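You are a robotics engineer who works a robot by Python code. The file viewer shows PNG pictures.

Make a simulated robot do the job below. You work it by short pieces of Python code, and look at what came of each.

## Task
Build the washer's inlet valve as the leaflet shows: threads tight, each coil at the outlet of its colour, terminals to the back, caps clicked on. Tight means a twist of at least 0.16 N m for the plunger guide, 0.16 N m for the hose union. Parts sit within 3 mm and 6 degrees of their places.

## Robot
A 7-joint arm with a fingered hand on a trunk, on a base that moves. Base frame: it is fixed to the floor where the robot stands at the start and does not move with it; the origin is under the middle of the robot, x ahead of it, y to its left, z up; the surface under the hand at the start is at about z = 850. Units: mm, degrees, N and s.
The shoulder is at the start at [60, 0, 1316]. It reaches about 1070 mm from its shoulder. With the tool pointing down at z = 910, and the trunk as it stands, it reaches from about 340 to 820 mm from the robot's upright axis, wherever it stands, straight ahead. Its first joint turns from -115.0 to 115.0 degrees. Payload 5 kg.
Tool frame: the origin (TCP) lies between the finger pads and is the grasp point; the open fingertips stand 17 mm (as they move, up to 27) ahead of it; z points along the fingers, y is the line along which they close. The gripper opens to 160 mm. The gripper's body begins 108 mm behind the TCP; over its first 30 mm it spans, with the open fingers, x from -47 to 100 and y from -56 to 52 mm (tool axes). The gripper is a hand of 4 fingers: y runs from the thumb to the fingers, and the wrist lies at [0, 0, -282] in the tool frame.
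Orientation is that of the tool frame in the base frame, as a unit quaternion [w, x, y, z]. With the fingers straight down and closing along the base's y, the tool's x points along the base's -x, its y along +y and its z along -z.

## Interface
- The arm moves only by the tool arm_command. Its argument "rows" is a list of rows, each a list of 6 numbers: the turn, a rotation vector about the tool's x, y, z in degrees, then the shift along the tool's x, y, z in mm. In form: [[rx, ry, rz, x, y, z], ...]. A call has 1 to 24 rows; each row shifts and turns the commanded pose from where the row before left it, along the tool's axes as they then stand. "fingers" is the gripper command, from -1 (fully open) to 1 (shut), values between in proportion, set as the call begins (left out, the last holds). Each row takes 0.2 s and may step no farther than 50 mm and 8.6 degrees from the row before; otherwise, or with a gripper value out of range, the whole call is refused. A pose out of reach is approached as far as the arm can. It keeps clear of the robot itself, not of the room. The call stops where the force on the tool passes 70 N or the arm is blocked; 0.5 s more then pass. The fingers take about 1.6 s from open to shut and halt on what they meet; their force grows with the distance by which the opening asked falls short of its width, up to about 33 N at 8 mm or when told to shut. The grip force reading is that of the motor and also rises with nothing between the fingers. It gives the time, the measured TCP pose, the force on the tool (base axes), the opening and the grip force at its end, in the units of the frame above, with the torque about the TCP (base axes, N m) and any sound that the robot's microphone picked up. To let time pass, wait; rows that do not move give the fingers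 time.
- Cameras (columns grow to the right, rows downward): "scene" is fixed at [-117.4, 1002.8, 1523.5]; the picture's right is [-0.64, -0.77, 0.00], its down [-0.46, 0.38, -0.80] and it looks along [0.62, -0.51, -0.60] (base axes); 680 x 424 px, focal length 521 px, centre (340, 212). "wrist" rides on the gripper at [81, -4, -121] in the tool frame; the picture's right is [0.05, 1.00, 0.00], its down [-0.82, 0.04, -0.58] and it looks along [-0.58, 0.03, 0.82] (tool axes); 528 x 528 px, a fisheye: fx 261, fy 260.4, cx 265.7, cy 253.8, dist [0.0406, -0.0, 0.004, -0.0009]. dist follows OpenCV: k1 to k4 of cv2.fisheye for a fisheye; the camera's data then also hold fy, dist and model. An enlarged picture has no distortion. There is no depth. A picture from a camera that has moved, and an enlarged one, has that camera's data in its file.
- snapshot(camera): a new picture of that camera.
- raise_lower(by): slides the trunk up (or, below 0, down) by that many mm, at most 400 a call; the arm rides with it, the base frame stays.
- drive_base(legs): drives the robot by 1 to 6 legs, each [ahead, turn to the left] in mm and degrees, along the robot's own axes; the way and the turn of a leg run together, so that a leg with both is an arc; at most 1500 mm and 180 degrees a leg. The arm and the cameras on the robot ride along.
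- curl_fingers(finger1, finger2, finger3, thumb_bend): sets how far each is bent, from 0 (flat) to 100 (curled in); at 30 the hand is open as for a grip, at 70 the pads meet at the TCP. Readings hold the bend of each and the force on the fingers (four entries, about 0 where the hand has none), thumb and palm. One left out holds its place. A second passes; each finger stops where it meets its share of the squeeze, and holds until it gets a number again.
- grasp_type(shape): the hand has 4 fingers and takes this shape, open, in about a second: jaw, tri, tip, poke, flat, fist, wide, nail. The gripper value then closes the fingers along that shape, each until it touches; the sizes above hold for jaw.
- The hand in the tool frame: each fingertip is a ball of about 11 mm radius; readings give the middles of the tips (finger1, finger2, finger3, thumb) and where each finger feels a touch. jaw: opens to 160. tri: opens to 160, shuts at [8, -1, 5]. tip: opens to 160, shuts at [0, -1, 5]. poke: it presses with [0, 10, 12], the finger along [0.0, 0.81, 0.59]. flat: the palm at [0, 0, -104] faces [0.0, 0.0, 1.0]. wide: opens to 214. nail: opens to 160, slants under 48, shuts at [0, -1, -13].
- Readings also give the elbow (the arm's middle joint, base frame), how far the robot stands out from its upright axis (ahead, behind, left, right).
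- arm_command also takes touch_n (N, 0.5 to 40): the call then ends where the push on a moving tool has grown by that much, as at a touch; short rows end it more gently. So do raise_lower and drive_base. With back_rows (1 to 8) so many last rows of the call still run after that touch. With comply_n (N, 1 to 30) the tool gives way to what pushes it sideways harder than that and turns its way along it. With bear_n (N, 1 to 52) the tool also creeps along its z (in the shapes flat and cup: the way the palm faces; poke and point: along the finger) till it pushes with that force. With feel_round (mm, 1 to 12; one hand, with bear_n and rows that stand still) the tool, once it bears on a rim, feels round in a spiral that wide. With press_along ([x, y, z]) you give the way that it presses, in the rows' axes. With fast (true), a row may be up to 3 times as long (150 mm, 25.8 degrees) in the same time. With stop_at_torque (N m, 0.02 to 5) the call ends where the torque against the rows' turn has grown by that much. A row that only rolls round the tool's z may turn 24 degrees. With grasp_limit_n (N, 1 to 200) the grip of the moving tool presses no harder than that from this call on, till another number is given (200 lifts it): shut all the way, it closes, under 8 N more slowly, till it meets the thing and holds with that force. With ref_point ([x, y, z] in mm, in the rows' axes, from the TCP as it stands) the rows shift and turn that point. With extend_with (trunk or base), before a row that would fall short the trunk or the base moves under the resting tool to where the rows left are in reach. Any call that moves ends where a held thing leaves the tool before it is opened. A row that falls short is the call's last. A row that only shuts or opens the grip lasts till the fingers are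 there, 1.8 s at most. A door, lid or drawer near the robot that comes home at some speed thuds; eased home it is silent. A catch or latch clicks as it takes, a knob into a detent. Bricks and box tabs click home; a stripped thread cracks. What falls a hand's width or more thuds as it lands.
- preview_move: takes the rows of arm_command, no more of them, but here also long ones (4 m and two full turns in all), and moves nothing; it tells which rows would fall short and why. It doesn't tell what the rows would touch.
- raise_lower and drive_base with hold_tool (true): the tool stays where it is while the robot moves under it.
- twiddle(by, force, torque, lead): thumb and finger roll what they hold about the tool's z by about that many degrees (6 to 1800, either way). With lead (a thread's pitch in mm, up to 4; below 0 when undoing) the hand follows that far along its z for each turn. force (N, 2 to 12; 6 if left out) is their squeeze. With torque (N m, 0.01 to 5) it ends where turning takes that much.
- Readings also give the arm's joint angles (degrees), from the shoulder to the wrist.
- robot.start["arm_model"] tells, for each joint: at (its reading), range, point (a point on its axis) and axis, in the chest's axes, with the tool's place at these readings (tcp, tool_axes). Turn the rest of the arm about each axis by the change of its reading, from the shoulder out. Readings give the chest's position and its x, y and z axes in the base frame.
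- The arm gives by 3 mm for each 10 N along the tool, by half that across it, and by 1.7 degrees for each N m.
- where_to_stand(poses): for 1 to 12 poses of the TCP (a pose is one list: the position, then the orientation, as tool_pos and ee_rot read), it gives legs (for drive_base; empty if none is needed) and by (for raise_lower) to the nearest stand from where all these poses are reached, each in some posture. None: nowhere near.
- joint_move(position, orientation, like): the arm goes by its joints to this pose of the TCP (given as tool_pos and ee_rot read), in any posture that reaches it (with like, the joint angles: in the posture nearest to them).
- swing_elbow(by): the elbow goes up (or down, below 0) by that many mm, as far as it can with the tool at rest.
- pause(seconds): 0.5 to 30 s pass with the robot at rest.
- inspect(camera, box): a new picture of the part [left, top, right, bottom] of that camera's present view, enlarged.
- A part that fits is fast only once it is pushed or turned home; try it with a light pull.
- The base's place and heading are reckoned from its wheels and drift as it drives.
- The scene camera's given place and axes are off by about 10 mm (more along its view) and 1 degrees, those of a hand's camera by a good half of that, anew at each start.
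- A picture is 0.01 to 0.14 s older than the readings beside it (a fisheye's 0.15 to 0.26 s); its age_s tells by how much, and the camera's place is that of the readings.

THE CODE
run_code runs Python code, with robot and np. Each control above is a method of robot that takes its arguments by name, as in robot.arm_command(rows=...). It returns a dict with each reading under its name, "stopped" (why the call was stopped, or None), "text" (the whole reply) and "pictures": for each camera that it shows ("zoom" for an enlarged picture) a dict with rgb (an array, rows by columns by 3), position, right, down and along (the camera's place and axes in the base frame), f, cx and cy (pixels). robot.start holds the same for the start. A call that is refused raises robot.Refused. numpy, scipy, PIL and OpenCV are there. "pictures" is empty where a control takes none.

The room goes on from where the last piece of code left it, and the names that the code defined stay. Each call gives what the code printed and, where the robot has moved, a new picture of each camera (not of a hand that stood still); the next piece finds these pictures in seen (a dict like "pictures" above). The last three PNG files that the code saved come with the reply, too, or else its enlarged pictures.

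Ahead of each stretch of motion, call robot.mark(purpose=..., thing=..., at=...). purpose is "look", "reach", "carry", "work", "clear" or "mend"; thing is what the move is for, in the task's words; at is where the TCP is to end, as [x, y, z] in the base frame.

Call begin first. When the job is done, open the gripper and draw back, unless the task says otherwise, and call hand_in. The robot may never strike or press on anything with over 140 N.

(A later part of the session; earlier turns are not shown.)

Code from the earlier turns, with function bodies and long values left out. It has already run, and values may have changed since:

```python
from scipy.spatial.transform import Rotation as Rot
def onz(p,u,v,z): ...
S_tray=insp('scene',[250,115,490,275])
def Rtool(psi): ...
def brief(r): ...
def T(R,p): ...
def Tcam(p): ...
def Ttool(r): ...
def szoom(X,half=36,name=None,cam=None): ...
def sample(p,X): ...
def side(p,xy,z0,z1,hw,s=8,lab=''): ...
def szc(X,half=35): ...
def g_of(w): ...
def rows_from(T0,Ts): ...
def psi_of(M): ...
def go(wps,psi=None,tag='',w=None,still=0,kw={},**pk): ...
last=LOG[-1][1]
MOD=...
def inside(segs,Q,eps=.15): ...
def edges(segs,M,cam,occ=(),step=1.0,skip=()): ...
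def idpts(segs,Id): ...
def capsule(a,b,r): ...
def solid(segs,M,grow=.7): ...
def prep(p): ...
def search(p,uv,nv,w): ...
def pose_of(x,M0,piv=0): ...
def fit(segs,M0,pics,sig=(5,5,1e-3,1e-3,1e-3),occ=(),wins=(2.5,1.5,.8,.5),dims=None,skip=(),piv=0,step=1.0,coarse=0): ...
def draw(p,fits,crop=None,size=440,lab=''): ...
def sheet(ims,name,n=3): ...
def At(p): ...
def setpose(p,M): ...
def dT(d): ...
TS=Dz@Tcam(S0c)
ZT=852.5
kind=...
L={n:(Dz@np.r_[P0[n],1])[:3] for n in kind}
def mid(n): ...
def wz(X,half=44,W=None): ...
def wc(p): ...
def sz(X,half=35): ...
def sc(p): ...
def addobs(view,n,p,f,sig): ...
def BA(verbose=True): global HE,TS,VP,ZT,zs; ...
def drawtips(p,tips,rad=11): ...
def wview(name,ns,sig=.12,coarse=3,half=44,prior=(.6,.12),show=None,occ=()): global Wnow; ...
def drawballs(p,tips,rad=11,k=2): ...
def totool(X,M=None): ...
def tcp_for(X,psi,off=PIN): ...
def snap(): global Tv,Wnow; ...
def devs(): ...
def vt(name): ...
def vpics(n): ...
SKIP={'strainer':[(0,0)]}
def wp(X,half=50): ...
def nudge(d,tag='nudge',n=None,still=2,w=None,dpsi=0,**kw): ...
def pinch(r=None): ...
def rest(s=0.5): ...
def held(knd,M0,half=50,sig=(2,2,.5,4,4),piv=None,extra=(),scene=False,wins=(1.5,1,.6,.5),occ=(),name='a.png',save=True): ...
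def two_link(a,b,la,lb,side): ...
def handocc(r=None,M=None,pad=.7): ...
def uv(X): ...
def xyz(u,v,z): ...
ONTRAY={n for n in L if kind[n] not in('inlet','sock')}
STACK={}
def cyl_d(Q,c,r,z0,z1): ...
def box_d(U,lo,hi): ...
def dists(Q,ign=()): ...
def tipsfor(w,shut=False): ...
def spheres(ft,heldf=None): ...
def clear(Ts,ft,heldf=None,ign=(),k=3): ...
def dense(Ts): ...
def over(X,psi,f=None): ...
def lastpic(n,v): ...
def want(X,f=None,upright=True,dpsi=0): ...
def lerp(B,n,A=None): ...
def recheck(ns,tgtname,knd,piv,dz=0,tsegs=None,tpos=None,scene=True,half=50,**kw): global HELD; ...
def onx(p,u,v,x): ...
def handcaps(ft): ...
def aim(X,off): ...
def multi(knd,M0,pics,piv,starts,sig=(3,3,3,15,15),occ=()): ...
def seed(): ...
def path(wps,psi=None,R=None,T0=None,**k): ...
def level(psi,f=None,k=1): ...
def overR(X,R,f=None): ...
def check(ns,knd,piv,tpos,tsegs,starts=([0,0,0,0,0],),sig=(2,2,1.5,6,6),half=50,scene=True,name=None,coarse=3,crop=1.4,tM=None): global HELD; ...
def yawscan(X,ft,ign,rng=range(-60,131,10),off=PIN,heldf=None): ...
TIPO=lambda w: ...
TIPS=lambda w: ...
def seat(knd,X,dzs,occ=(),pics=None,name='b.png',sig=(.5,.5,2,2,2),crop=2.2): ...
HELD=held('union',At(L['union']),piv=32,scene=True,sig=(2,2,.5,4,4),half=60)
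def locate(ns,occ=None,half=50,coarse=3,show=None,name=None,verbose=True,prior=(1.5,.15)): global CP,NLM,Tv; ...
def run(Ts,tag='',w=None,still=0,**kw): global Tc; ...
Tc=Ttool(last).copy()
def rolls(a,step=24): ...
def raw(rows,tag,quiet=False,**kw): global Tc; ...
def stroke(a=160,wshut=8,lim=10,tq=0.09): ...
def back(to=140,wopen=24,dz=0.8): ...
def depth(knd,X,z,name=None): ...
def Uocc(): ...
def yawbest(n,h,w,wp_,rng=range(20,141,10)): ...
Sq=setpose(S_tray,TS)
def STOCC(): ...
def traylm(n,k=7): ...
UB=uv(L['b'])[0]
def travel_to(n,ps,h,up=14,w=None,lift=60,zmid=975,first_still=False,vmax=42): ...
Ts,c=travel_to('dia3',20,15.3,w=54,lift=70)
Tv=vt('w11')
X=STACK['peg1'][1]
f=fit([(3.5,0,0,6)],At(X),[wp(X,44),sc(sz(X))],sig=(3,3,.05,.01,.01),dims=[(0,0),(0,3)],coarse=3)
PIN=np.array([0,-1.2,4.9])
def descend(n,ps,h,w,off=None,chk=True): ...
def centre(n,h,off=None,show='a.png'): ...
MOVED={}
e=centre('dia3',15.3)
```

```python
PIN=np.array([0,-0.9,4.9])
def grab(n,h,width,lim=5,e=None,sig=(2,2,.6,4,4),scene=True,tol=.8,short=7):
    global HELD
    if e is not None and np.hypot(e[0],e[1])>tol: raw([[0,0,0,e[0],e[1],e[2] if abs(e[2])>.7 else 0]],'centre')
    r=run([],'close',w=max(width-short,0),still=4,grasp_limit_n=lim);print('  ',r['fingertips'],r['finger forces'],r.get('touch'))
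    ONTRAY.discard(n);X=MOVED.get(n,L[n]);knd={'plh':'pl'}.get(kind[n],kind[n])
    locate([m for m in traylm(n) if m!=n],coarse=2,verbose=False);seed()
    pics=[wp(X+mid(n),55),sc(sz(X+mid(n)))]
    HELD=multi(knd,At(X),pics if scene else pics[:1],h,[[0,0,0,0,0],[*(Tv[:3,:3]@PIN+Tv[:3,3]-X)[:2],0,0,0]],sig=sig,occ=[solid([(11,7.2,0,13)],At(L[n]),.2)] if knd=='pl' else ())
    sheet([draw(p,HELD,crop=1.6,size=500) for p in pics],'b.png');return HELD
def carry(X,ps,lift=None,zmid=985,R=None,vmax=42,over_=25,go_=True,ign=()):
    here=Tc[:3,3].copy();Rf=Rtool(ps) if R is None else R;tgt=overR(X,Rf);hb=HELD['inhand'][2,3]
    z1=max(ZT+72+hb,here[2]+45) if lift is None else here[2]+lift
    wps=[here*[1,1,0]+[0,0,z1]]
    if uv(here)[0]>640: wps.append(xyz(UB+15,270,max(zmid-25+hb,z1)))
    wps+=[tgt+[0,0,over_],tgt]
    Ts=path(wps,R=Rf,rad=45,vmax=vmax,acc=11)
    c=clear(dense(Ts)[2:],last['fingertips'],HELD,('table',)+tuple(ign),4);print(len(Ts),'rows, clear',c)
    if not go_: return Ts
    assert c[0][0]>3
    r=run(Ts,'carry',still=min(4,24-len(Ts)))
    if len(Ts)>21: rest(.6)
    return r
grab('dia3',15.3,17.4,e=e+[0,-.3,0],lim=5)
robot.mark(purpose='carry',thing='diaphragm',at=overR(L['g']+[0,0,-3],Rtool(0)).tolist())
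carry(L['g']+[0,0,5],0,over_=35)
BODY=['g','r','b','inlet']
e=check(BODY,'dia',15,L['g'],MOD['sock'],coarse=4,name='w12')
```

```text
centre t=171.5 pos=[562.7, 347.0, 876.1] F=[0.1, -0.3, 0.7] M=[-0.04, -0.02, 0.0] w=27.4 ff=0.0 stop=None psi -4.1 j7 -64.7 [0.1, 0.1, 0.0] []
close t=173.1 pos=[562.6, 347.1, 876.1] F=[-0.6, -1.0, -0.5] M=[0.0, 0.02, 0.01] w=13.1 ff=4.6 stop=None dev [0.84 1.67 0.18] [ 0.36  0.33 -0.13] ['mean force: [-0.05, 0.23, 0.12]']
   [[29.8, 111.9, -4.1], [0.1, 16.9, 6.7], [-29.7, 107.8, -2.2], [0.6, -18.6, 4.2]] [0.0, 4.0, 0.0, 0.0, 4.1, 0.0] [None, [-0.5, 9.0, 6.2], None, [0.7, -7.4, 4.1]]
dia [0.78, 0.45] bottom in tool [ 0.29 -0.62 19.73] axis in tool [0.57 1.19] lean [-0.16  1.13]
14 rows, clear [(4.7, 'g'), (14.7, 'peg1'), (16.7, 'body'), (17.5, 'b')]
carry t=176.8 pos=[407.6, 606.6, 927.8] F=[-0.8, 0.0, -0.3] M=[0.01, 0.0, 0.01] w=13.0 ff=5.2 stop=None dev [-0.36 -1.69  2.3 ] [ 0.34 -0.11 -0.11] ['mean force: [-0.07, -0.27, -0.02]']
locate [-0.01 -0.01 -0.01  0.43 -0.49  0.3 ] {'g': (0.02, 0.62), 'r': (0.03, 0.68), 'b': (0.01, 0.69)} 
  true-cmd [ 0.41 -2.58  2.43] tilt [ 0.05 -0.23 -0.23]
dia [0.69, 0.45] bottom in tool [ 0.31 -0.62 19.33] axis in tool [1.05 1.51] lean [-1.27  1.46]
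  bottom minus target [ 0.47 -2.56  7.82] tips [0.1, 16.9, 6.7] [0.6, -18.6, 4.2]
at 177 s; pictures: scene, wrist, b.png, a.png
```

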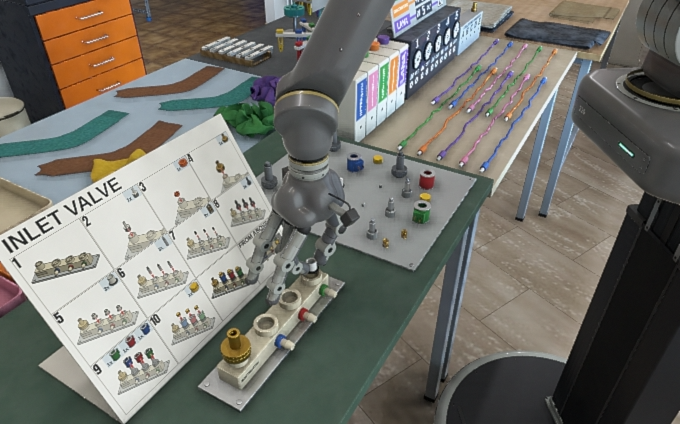

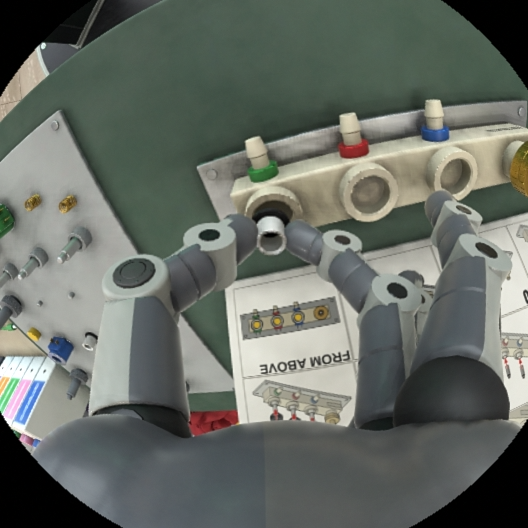

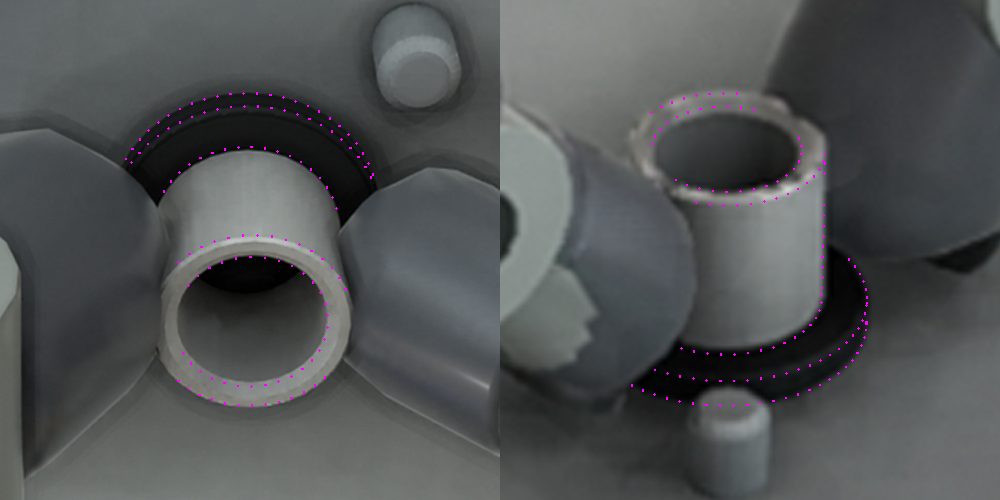

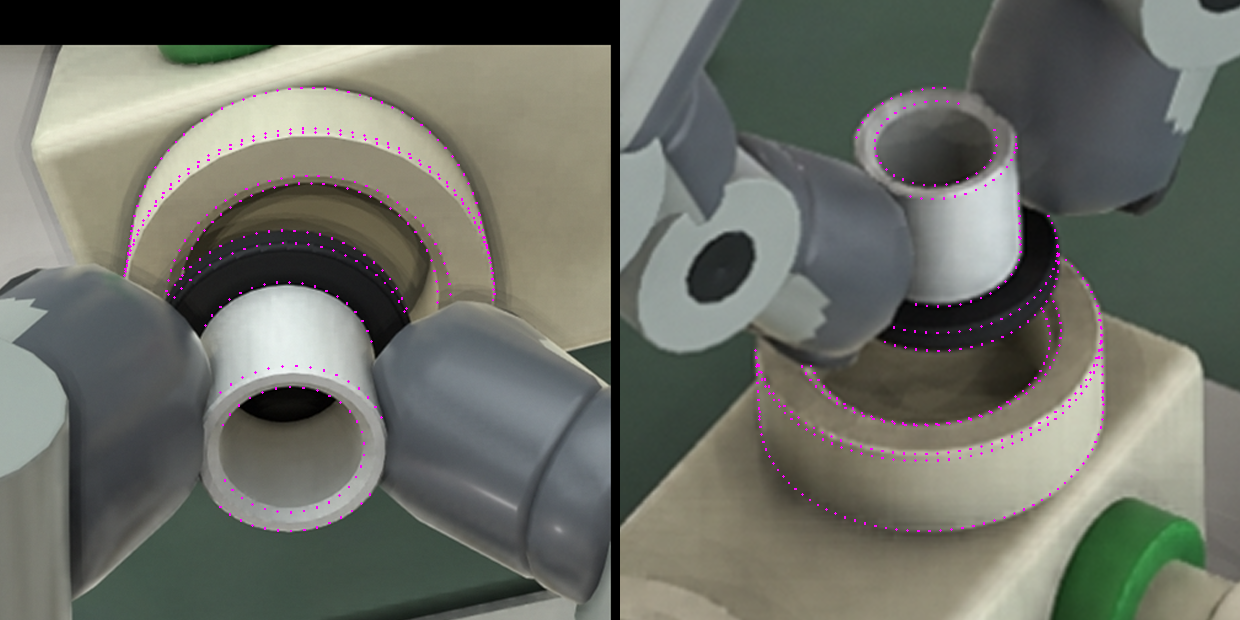

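```python
def align(X,z,knd,piv,tsegs,upright=False,ns=None,n=2,**k):
    r=run(lerp(want(np.array(X)+[0,0,z],upright=upright),n),'align',still=4)
    return check(ns or BODY,knd,piv,X,tsegs,coarse=2,**k)
e=align(L['g'],1.5,'dia',15,MOD['sock'])
```

```text
align t=178.1 pos=[408.7, 610.7, 920.3] F=[-0.1, 0.4, -0.3] M=[-0.04, 0.01, 0.01] w=13.0 ff=5.7 stop=None dev [ 1.24 -0.14  1.12] [ 0.34 -0.11 -0.11] ['mean force: [-0.04, -0.01, -0.12]']
locate [ 0.   -0.02  0.    1.26  0.57 -0.44] {'g': (0.01, 0.71), 'r': (0.01, 0.67), 'b': (0.0, 0.66)} 
  true-cmd [ 0.62 -1.25  1.14] tilt [ 0.08 -0.3  -0.25]
dia [0.61, 0.44] bottom in tool [ 0.26 -0.6  19.35] axis in tool [1.05 1.56] lean [-1.35  1.48]
  bottom minus target [0.24 1.36 0.19] tips [0.1, 16.9, 6.7] [0.6, -18.6, 4.2]
at 178 s; pictures: scene, wrist, a.png
```

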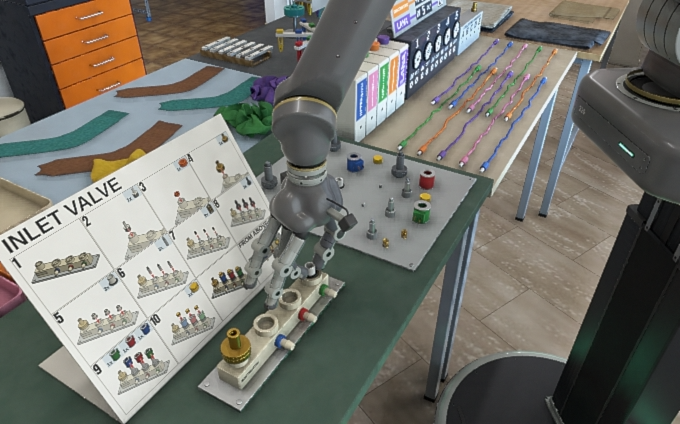

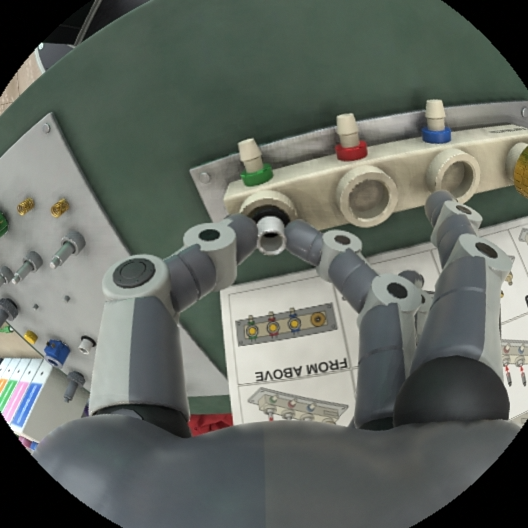

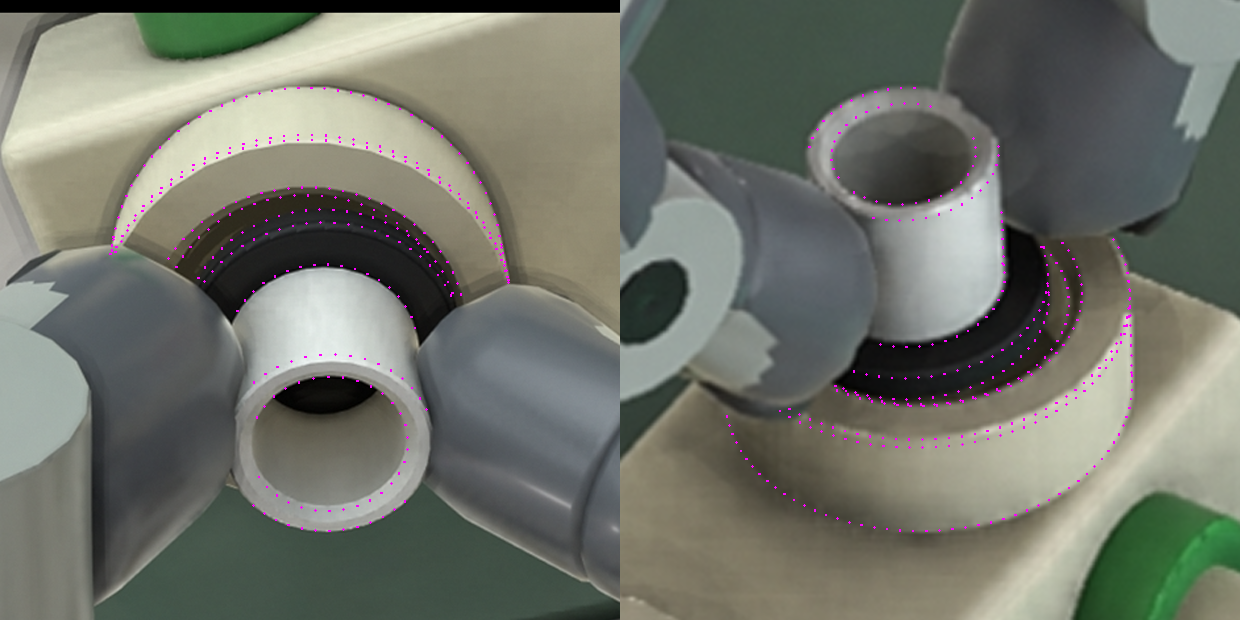

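```python
def sink(e,dz,gain=.65,touch=2.5,n=None,tag='insert',lat_dz=0):
    A=Tc.copy();A[:2,3]-=gain*np.array(e[:2]);A[2,3]+=lat_dz;B=A.copy();B[2,3]=Tc[2,3]-dz
    Ts=(lerp(A,1) if np.hypot(e[0],e[1])>.4 else [])+lerp(B,n or max(1,int(np.ceil(dz/2.5))),A)
    return run(Ts,tag,touch_n=touch)
r=sink(e,2.2,n=2);rest(.6)
e=check(BODY,'dia',15,L['g'],MOD['sock'],coarse=2);print(last['finger forces'],last.get('touch'))
```

```text
insert t=179.3 pos=[408.9, 611.1, 920.0] F=[-0.8, -0.5, 0.9] M=[0.01, 0.01, -0.02] w=12.7 ff=4.7 stop=stopped in row 3: the force on the tool changed by as much as was asked; the commanded pose now lies on the row's line, as far along as the tool got dev [1.6  1.14 1.12] [ 0.34 -0.11 -0.11] []
rest t=179.9 pos=[408.9, 611.1, 920.1] F=[-0.6, -0.3, 1.2] M=[0.01, 0.02, 0.04] w=12.7 ff=4.5 stop=None
locate [-0.01 -0.02  0.    1.28  0.55 -0.35] {'g': (0.01, 0.71), 'r': (0.01, 0.66), 'b': (0.01, 0.69)} 
  true-cmd [ 0.99 -0.01  1.32] tilt [ 0.07 -0.3  -0.25]
dia [0.58, 0.39] bottom in tool [ 0.09 -0.74 19.44] axis in tool [1.44 1.34] lean [-1.74  1.27]
  bottom minus target [ 0.63  1.58 -0.02] tips [0.1, 16.9, 6.7] [0.6, -18.6, 4.2]
[0.0, 4.4, 0.0, 0.0, 4.5, 0.0] [None, [0.4, 8.4, 7.1], None, [-0.2, -8.0, 4.0]]
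at 180 s; pictures: scene, wrist, a.png
```

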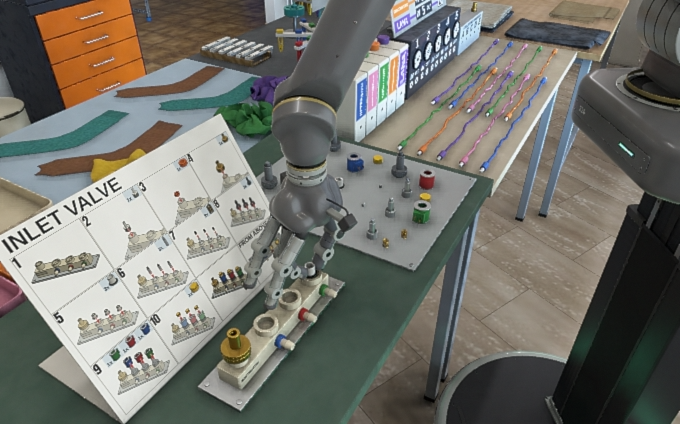

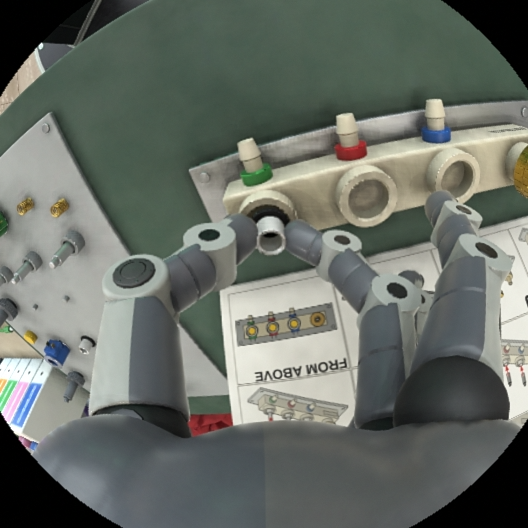

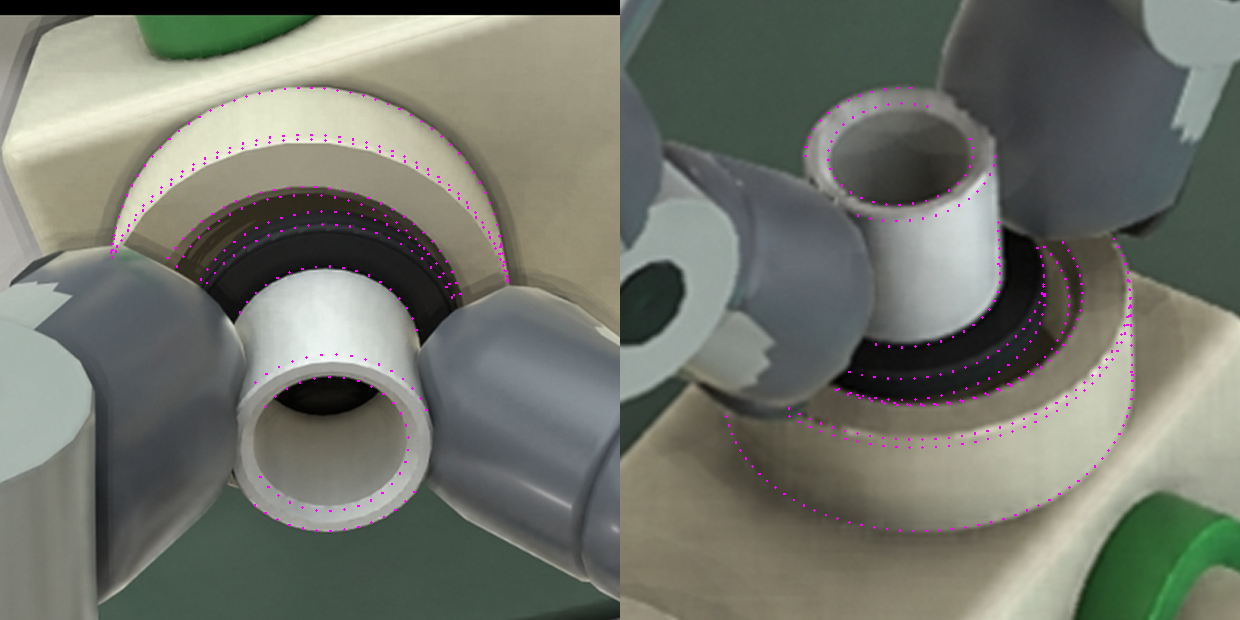

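```python
A=Tc.copy();A[:3,3]+=[-.4,-1.1,1.2]
r=run([A],'centre',still=4)
e=check(BODY,'dia',15,L['g'],MOD['sock'],coarse=2)
```

```text
centre t=180.9 pos=[408.4, 609.6, 922.1] F=[-0.2, 0.3, -0.9] M=[0.0, -0.02, 0.03] w=12.7 ff=4.6 stop=None dev [1.5  0.74 2.02] [ 0.34 -0.11 -0.11] ['mean force: [0.23, -0.29, -0.09]']
locate [ 0.01 -0.   -0.04  0.06 -0.26  0.98] {'g': (0.01, 0.56), 'r': (0.01, 0.69), 'b': (0.01, 0.68)} 
  true-cmd [ 1.58 -0.2   2.12] tilt [ 0.04 -0.21 -0.26]
dia [0.56, 0.44] bottom in tool [ 0.18 -0.68 19.4 ] axis in tool [1.39 1.39] lean [-1.6   1.36]
  bottom minus target [0.7  0.33 2.02] tips [0.1, 16.9, 6.7] [0.6, -18.6, 4.2]
at 181 s; pictures: scene, wrist, a.png
```

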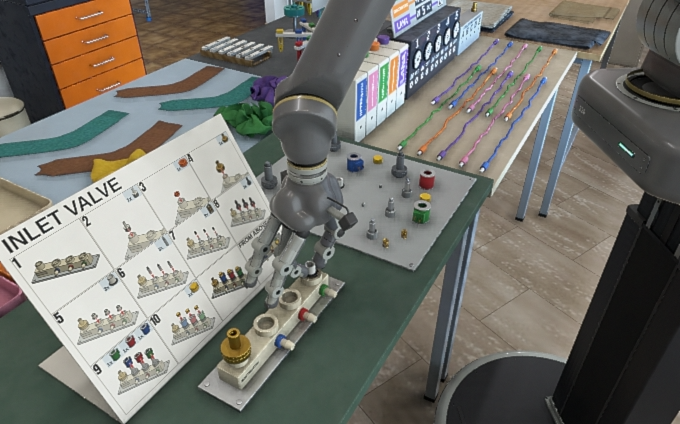

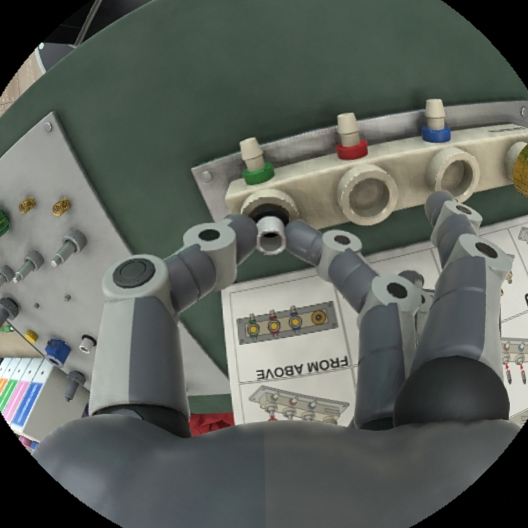

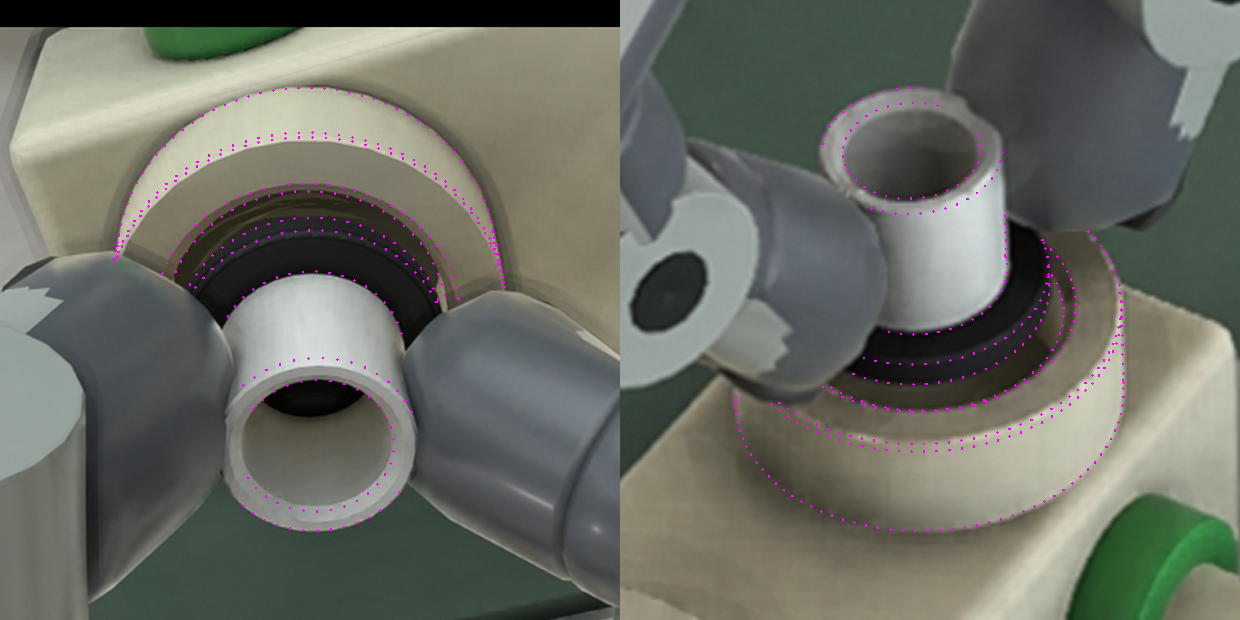

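```python
r=sink(e,4.5,gain=.8,n=3,touch=2.5);rest(.6)
e=check(BODY,'dia',15,L['g'],MOD['sock'],coarse=2);print(last['finger forces'],last.get('touch'))
```

```text
insert t=182.2 pos=[406.7, 609.5, 920.0] F=[-0.2, -0.4, 0.7] M=[0.03, -0.01, 0.04] w=12.8 ff=4.8 stop=stopped in row 4: the force on the tool changed by as much as was asked; the commanded pose now lies on the row's line, as far along as the tool got dev [0.35 0.9  2.02] [ 0.34 -0.11 -0.11] []
rest t=182.8 pos=[406.7, 609.5, 920.0] F=[0.2, 0.3, 0.8] M=[0.0, 0.02, -0.01] w=12.8 ff=4.8 stop=None
locate [ 0.    0.01 -0.04 -0.75  0.01  0.2 ] {'g': (0.03, 0.65), 'r': (0.03, 0.67), 'b': (0.01, 0.69)} 
  true-cmd [ 1.12 -0.04  2.14] tilt [ 0.08 -0.21 -0.23]
dia [0.64, 0.28] bottom in tool [ 0.16 -0.68 19.54] axis in tool [1.15 1.04] lean [-1.36  0.97]
  bottom minus target [-0.29  0.24 -0.19] tips [0.1, 16.9, 6.7] [0.6, -18.6, 4.2]
[0.0, 5.3, 0.0, 0.0, 4.4, 0.1] [None, [0.7, 10.0, 7.3], None, [0.2, -8.3, 3.7]]
at 183 s; pictures: scene, wrist, a.png
```

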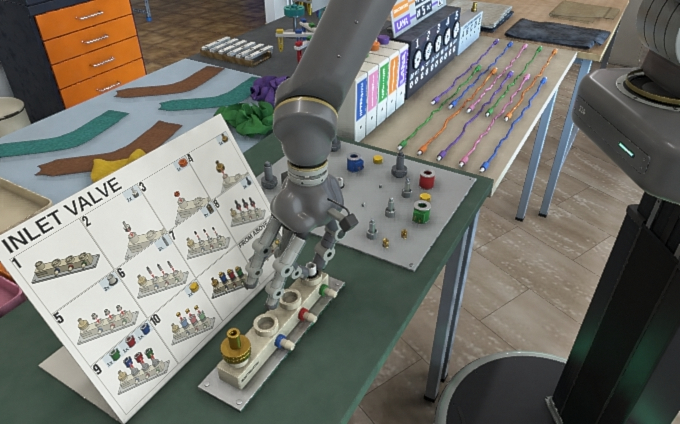

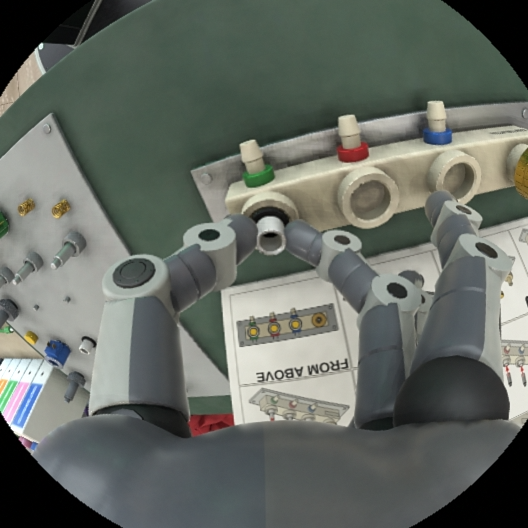

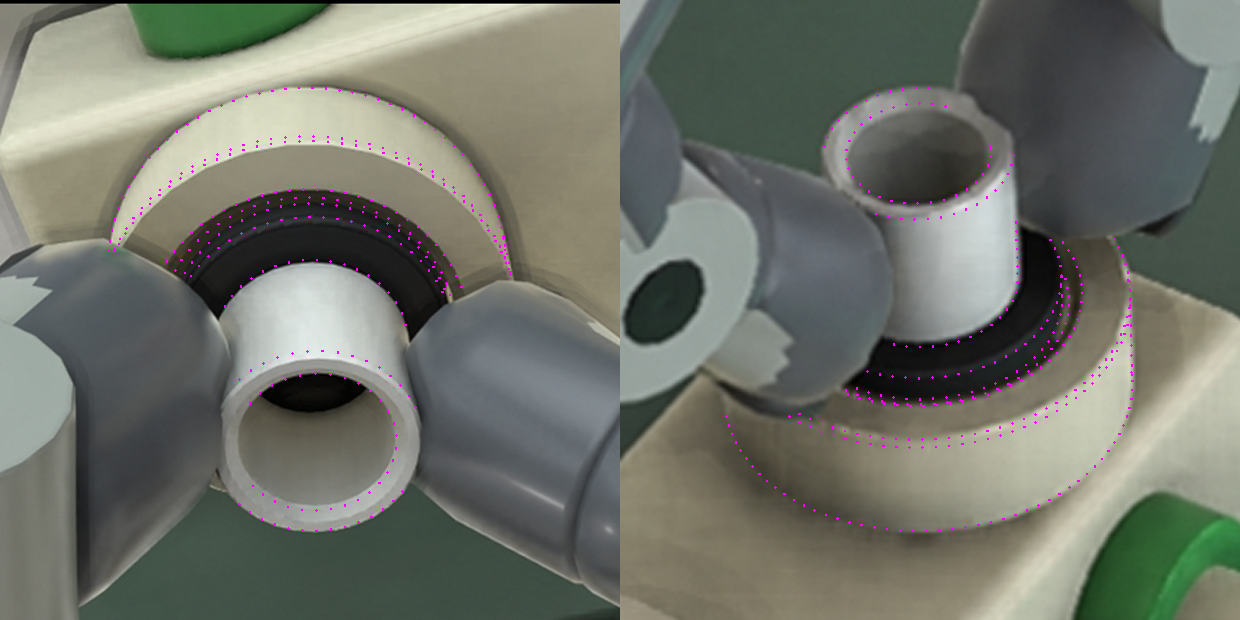

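```python
robot.mark(purpose='clear',thing='diaphragm',at=(Tc[:3,3]+[0,0,50]).tolist())
r=run([],'open',w=30,still=2)
locate(BODY,occ=handocc()+STOCC()+[solid(MOD['dia'],At(L['g']+[0,0,-11]),1)],coarse=2,half=55,verbose=False);seed()
pics=[sc(sz(L['g'])),wp(L['g'],50)]
f=seat('dia',L['g'],[-12,-10.5,-9,-7],occ=handocc()+[solid(MOD['sock'],At(L['g']),.1)],pics=pics,name='a.png',sig=(1,1,2,3,3))
```

```text
open t=184.4 pos=[406.7, 609.5, 919.7] F=[0.3, -0.4, -0.7] M=[0.01, 0.02, -0.01] w=30.5 ff=0.0 stop=None dev [0.35 0.9  1.72] [ 0.34 -0.11 -0.11] ['mean force: [-0.26, -0.01, 0.31]']
dia seat [  0.39  -0.18 -11.02] [0.47, 0.7] lean [-0.48 -0.25]
at 184 s; pictures: scene, wrist, a.png
```

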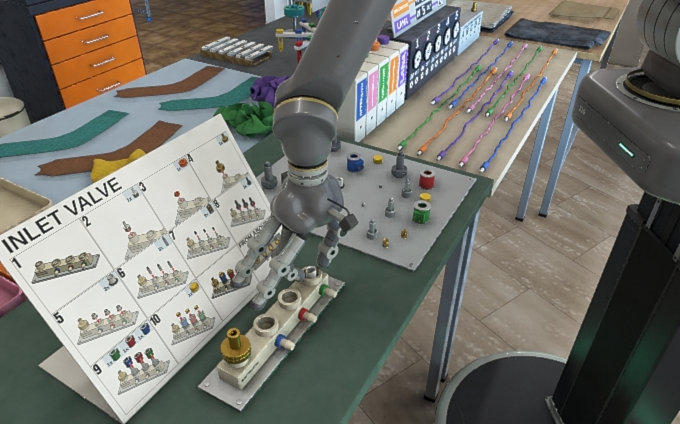

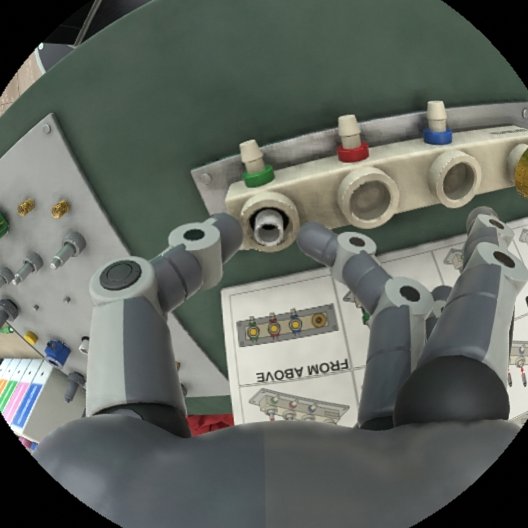

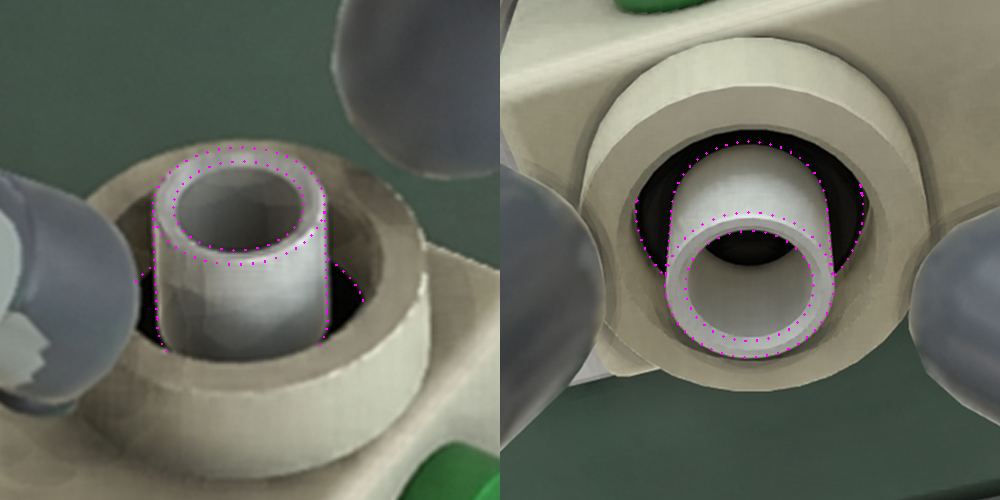

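```python
STACK['dia_g']=(MOD['dia'],f['p'].copy())
for n in['dia2','dia1']: yawbest(n,16.5,30,17,range(0,141,10))
def placebest(X,hb,w,wp_,rng=range(-20,141,10),ign=()):
    out=[]
    for ps in rng:
        M=T(Rtool(ps),tcp_for(np.array(X)+[0,0,hb],ps));c=min(clear([M],TIPO(w),None,ign,1)[0],clear([M],TIPS(wp_),None,ign,1)[0],clear([M],[[30,108,-2]]+TIPS(wp_)[1:2]+[[-30,108,-2]]+TIPS(wp_)[3:],None,ign,1)[0]);out.append(f"{ps}:{c[0]:.0f}({c[1]})")
    print(' '.join(out))
placebest(L['r'],13,30,17,ign=('r',));placebest(L['b'],13,30,17,ign=('b',))
```

```text
dia2 0:2(cap1) 10:4(blue) 20:4(blue) 30:4(blue) 40:4(blue) 50:7(blue) 60:4(peg1) 70:1(peg1) 80:11(peg1) 90:9(peg1) 100:0(peg1) 110:6(peg1) 120:0(peg2) 130:7(peg2) 140:4(g3)
dia1 0:-18(g1) 10:-9(g1) 20:5(cap1) 30:-2(cap1) 40:1(cap1) 50:11(cap1) 60:17(dia2) 70:9(dia2) 80:7(dia2) 90:11(dia2) 100:11(dia2) 110:2(blue) 120:-10(blue) 130:-21(blue) 140:-21(blue)
-20:5(leaflet) -10:7(union) 0:-8(union) 10:-7(union) 20:5(union) 30:-7(union) 40:-8(union) 50:6(union) 60:13(body) 70:13(body) 80:13(body) 90:13(body) 100:13(body) 110:13(body) 120:13(body) 130:13(body) 140:13(body)
-20:5(leaflet) -10:2(union) 0:-2(union) 10:-2(union) 20:-2(union) 30:-2(union) 40:-2(union) 50:2(union) 60:9(union) 70:13(body) 80:13(body) 90:13(body) 100:13(body) 110:13(body) 120:13(body) 130:13(body) 140:13(body)
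at 184 s; pictures: none, as the robot has not moved
```

```python
def reach(n,ps,h,w=None,up=12,lift=55,thing='',name=None,zmid=965,wd=None):
    Ts,c=travel_to(n,ps,h,up=up,w=w,lift=lift,zmid=zmid);assert c[0][0]>2.5
    robot.mark(purpose='reach',thing=thing,at=tcp_for(L[n]+[0,0,h],ps).tolist())
    r=run(Ts,'travel',w=w,still=min(4,24-len(Ts)))
    if len(Ts)>21: rest(.6)
    locate(traylm(n),coarse=4,prior=(2.5,.25),name=name)
    e=totool(L[n]+[0,0,h],Tv)-PIN;print('  hover error',e)
    d=Tv[:3,:3]@e;A=Tc.copy();A[:2,3]+=.85*d[:2];A[2,3]+=min(0,d[2]+6);B=A.copy();B[2,3]=Tc[2,3]+d[2]
    r=run(lerp(A,2)+lerp(B,2,A),'down',still=4,w=wd)
    return centre(n,h)
e=reach('dia2',85,16.8,thing='diaphragm',name='w13')
```

```text
15 rows, clear [(8.2, 'dia2'), (17.3, 'pl2'), (25.7, 'dia1')]
travel t=188.3 pos=[637.5, 348.9, 887.7] F=[0.3, 0.3, 0.5] M=[-0.02, -0.01, -0.01] w=30.5 ff=0.0 stop=None dev [-0.89 -0.92 -1.62] [ 0.32 -0.01 -0.11] ['mean force: [-0.28, 0.07, -0.11]']
locate [ 0.37  0.1   0.03 -1.21  0.8  -0.16] {'dia2': (0.18, 0.76), 'dia1': (0.01, 0.76), 'cap1': (0.11, 0.77), 'blue': (0.31, 0.48), 'pl2': (0.14, 0.65)} 
  true-cmd [-2.24 -1.22 -1.26] tilt [ 0.64 -0.16 -0.22]
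  hover error [-1.05 -2.29 10.66]
down t=190.0 pos=[639.6, 351.0, 877.9] F=[0.3, 0.2, -0.5] M=[0.03, -0.04, 0.05] w=30.5 ff=0.0 stop=None dev [-0.83  0.37 -0.78] [ 0.32 -0.01 -0.11] ['mean force: [-0.1, 0.08, -0.12]']
  landmarks 4 map error [-0.34  0.27] [0.76] grasp point minus pinch [0.28 0.15 0.24] pinch [-0.15 -0.7   5.25]
at 190 s; pictures: scene, wrist, a.png
```

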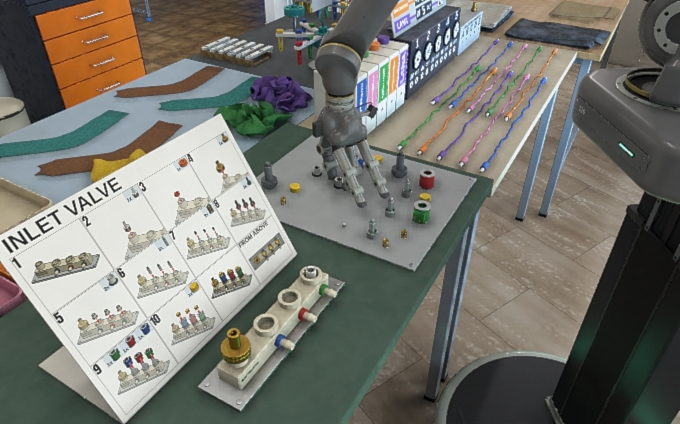

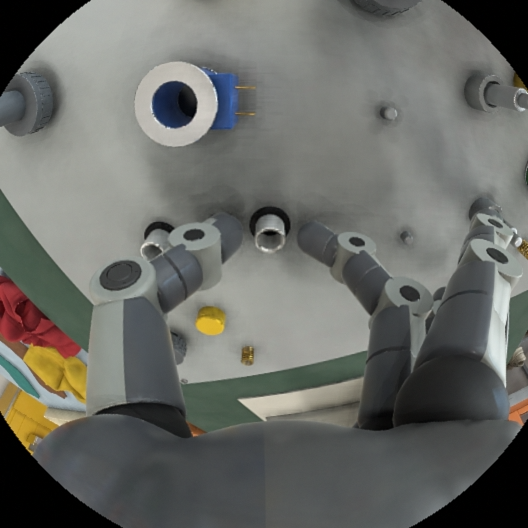

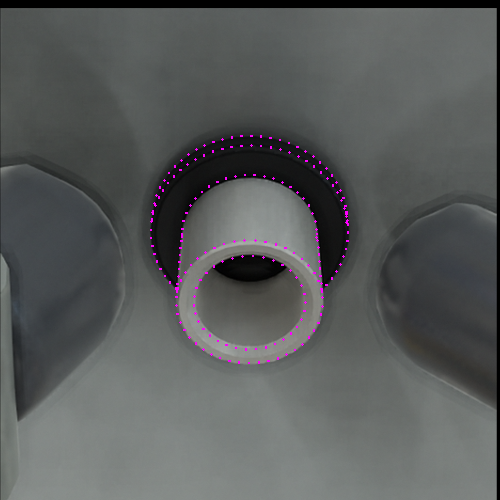

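```python
grab('dia2',16.8,17.4,e=e,lim=5)
robot.mark(purpose='carry',thing='diaphragm',at=overR(L['r']+[0,0,-2],Rtool(125)).tolist())
carry(L['r']+[0,0,5],125,over_=38)
e=check(BODY,'dia',16,L['r'],MOD['sock'],coarse=4,name='w14')
```

```text
close t=191.7 pos=[639.6, 351.0, 877.9] F=[0.1, 0.7, -0.4] M=[0.01, 0.0, 0.0] w=16.0 ff=5.0 stop=None dev [-0.83  0.37 -0.78] [ 0.32 -0.01 -0.11] ['mean force: [0.26, -0.01, 0.08]']
   [[29.3, 106.5, -1.3], [-0.1, 15.1, 6.1], [-29.6, 103.7, -0.8], [-0.4, -19.7, 2.8]] [0.0, 3.4, 0.0, 0.0, 3.5, 0.0] [None, [-1.3, 7.9, 4.5], None, [-0.2, -9.6, 3.9]]
dia [0.74, 0.58] bottom in tool [ 0.38 -2.11 20.71] axis in tool [-0.35  1.77] lean [-2.05  0.06]
17 rows, clear [(4.6, 'r'), (16.6, 'body'), (31.2, 'peg1'), (31.4, 'pl2')]
carry t=196.0 pos=[385.2, 668.4, 927.7] F=[-0.1, 0.0, -0.5] M=[0.01, -0.04, -0.01] w=16.0 ff=4.6 stop=None dev [1.68 0.36 1.22] [0.62 0.19 0.08] ['mean force: [0.27, -0.34, -0.17]']
locate [ 0.08  0.06  0.11 -1.62  2.57 -0.07] {'g': (0.06, 0.8), 'r': (0.13, 0.71), 'b': (0.16, 0.79), 'inlet': (0.1, 0.69)} 
  true-cmd [ 1.22 -0.51  0.8 ] tilt [ 0.94  0.11 -0.12]
dia [0.64, 0.38] bottom in tool [ 0.25 -2.32 20.65] axis in tool [-0.06  2.3 ] lean [-1.82 -2.21]
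  bottom minus target [1.28 0.05 5.87] tips [-0.1, 15.1, 6.1] [-0.4, -19.7, 2.8]
at 196 s; pictures: scene, wrist, b.png, a.png
```

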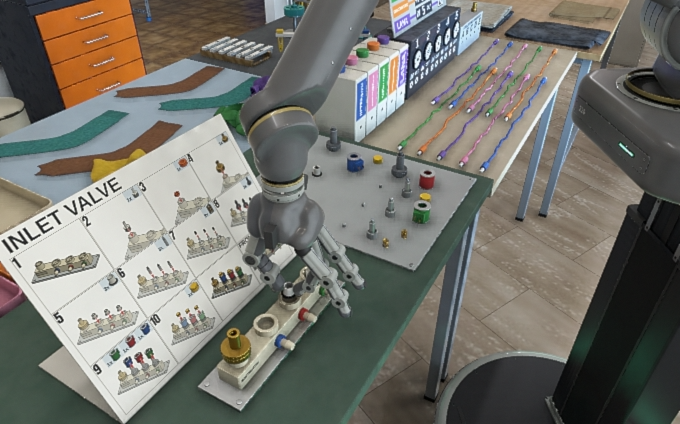

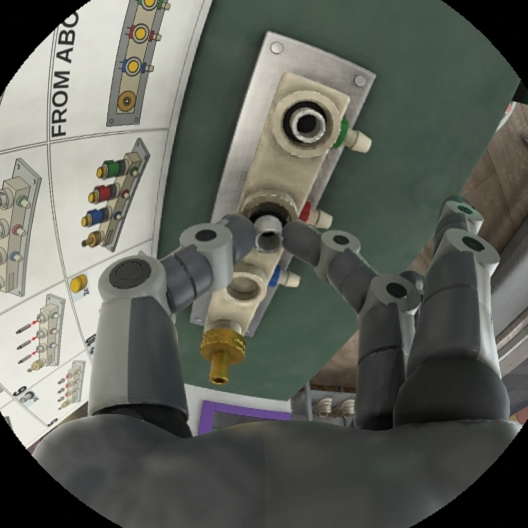

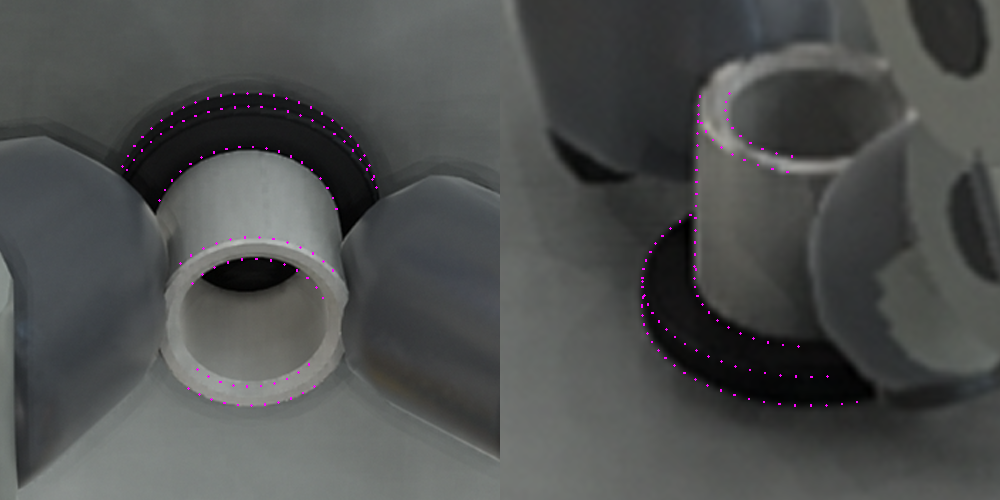

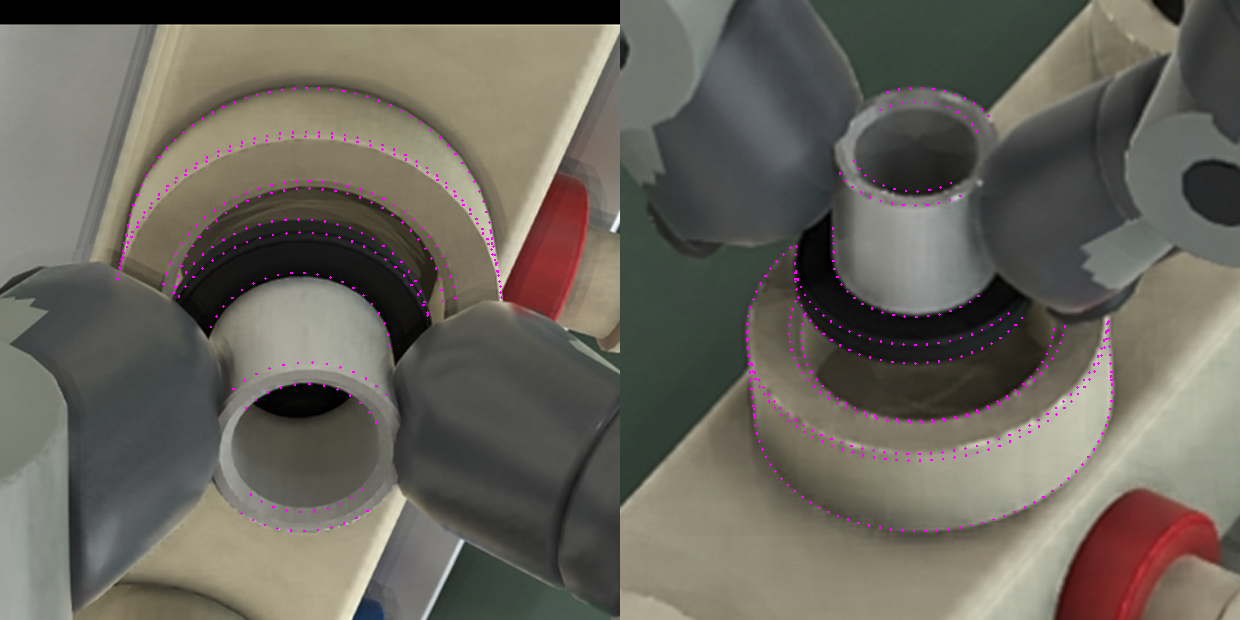

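```python
r=sink(e,8.5,gain=.85,n=4,touch=2.5,lat_dz=-2);rest(.6)
e=check(BODY,'dia',16,L['r'],MOD['sock'],coarse=2);print(last['finger forces'])
```

```text
insert t=197.4 pos=[383.6, 669.1, 920.4] F=[2.0, 0.4, 1.4] M=[-0.02, 0.0, 0.0] w=15.9 ff=5.0 stop=None dev [1.17 1.1  2.42] [0.72 0.14 0.08] []
rest t=198.0 pos=[383.4, 669.1, 920.4] F=[1.9, -0.1, 0.8] M=[0.04, -0.05, -0.01] w=15.9 ff=4.5 stop=None
locate [ 0.26  0.1  -0.03 -1.47  1.45 -0.45] {'g': (0.07, 0.78), 'r': (0.1, 0.75), 'b': (0.07, 0.75), 'inlet': (0.21, 0.45)} 
  true-cmd [ 0.24 -0.77  1.87] tilt [ 1.21  0.05 -0.19]
dia [0.67, 0.37] bottom in tool [-0.22 -2.58 20.43] axis in tool [2.18 2.89] lean [-1.08 -4.64]
  bottom minus target [-0.82  0.37 -1.32] tips [-0.1, 15.1, 6.1] [-0.4, -20.2, 4.2]
[0.1, 3.2, 0.0, 0.0, 4.3, 0.0]
at 198 s; pictures: scene, wrist, a.png
```

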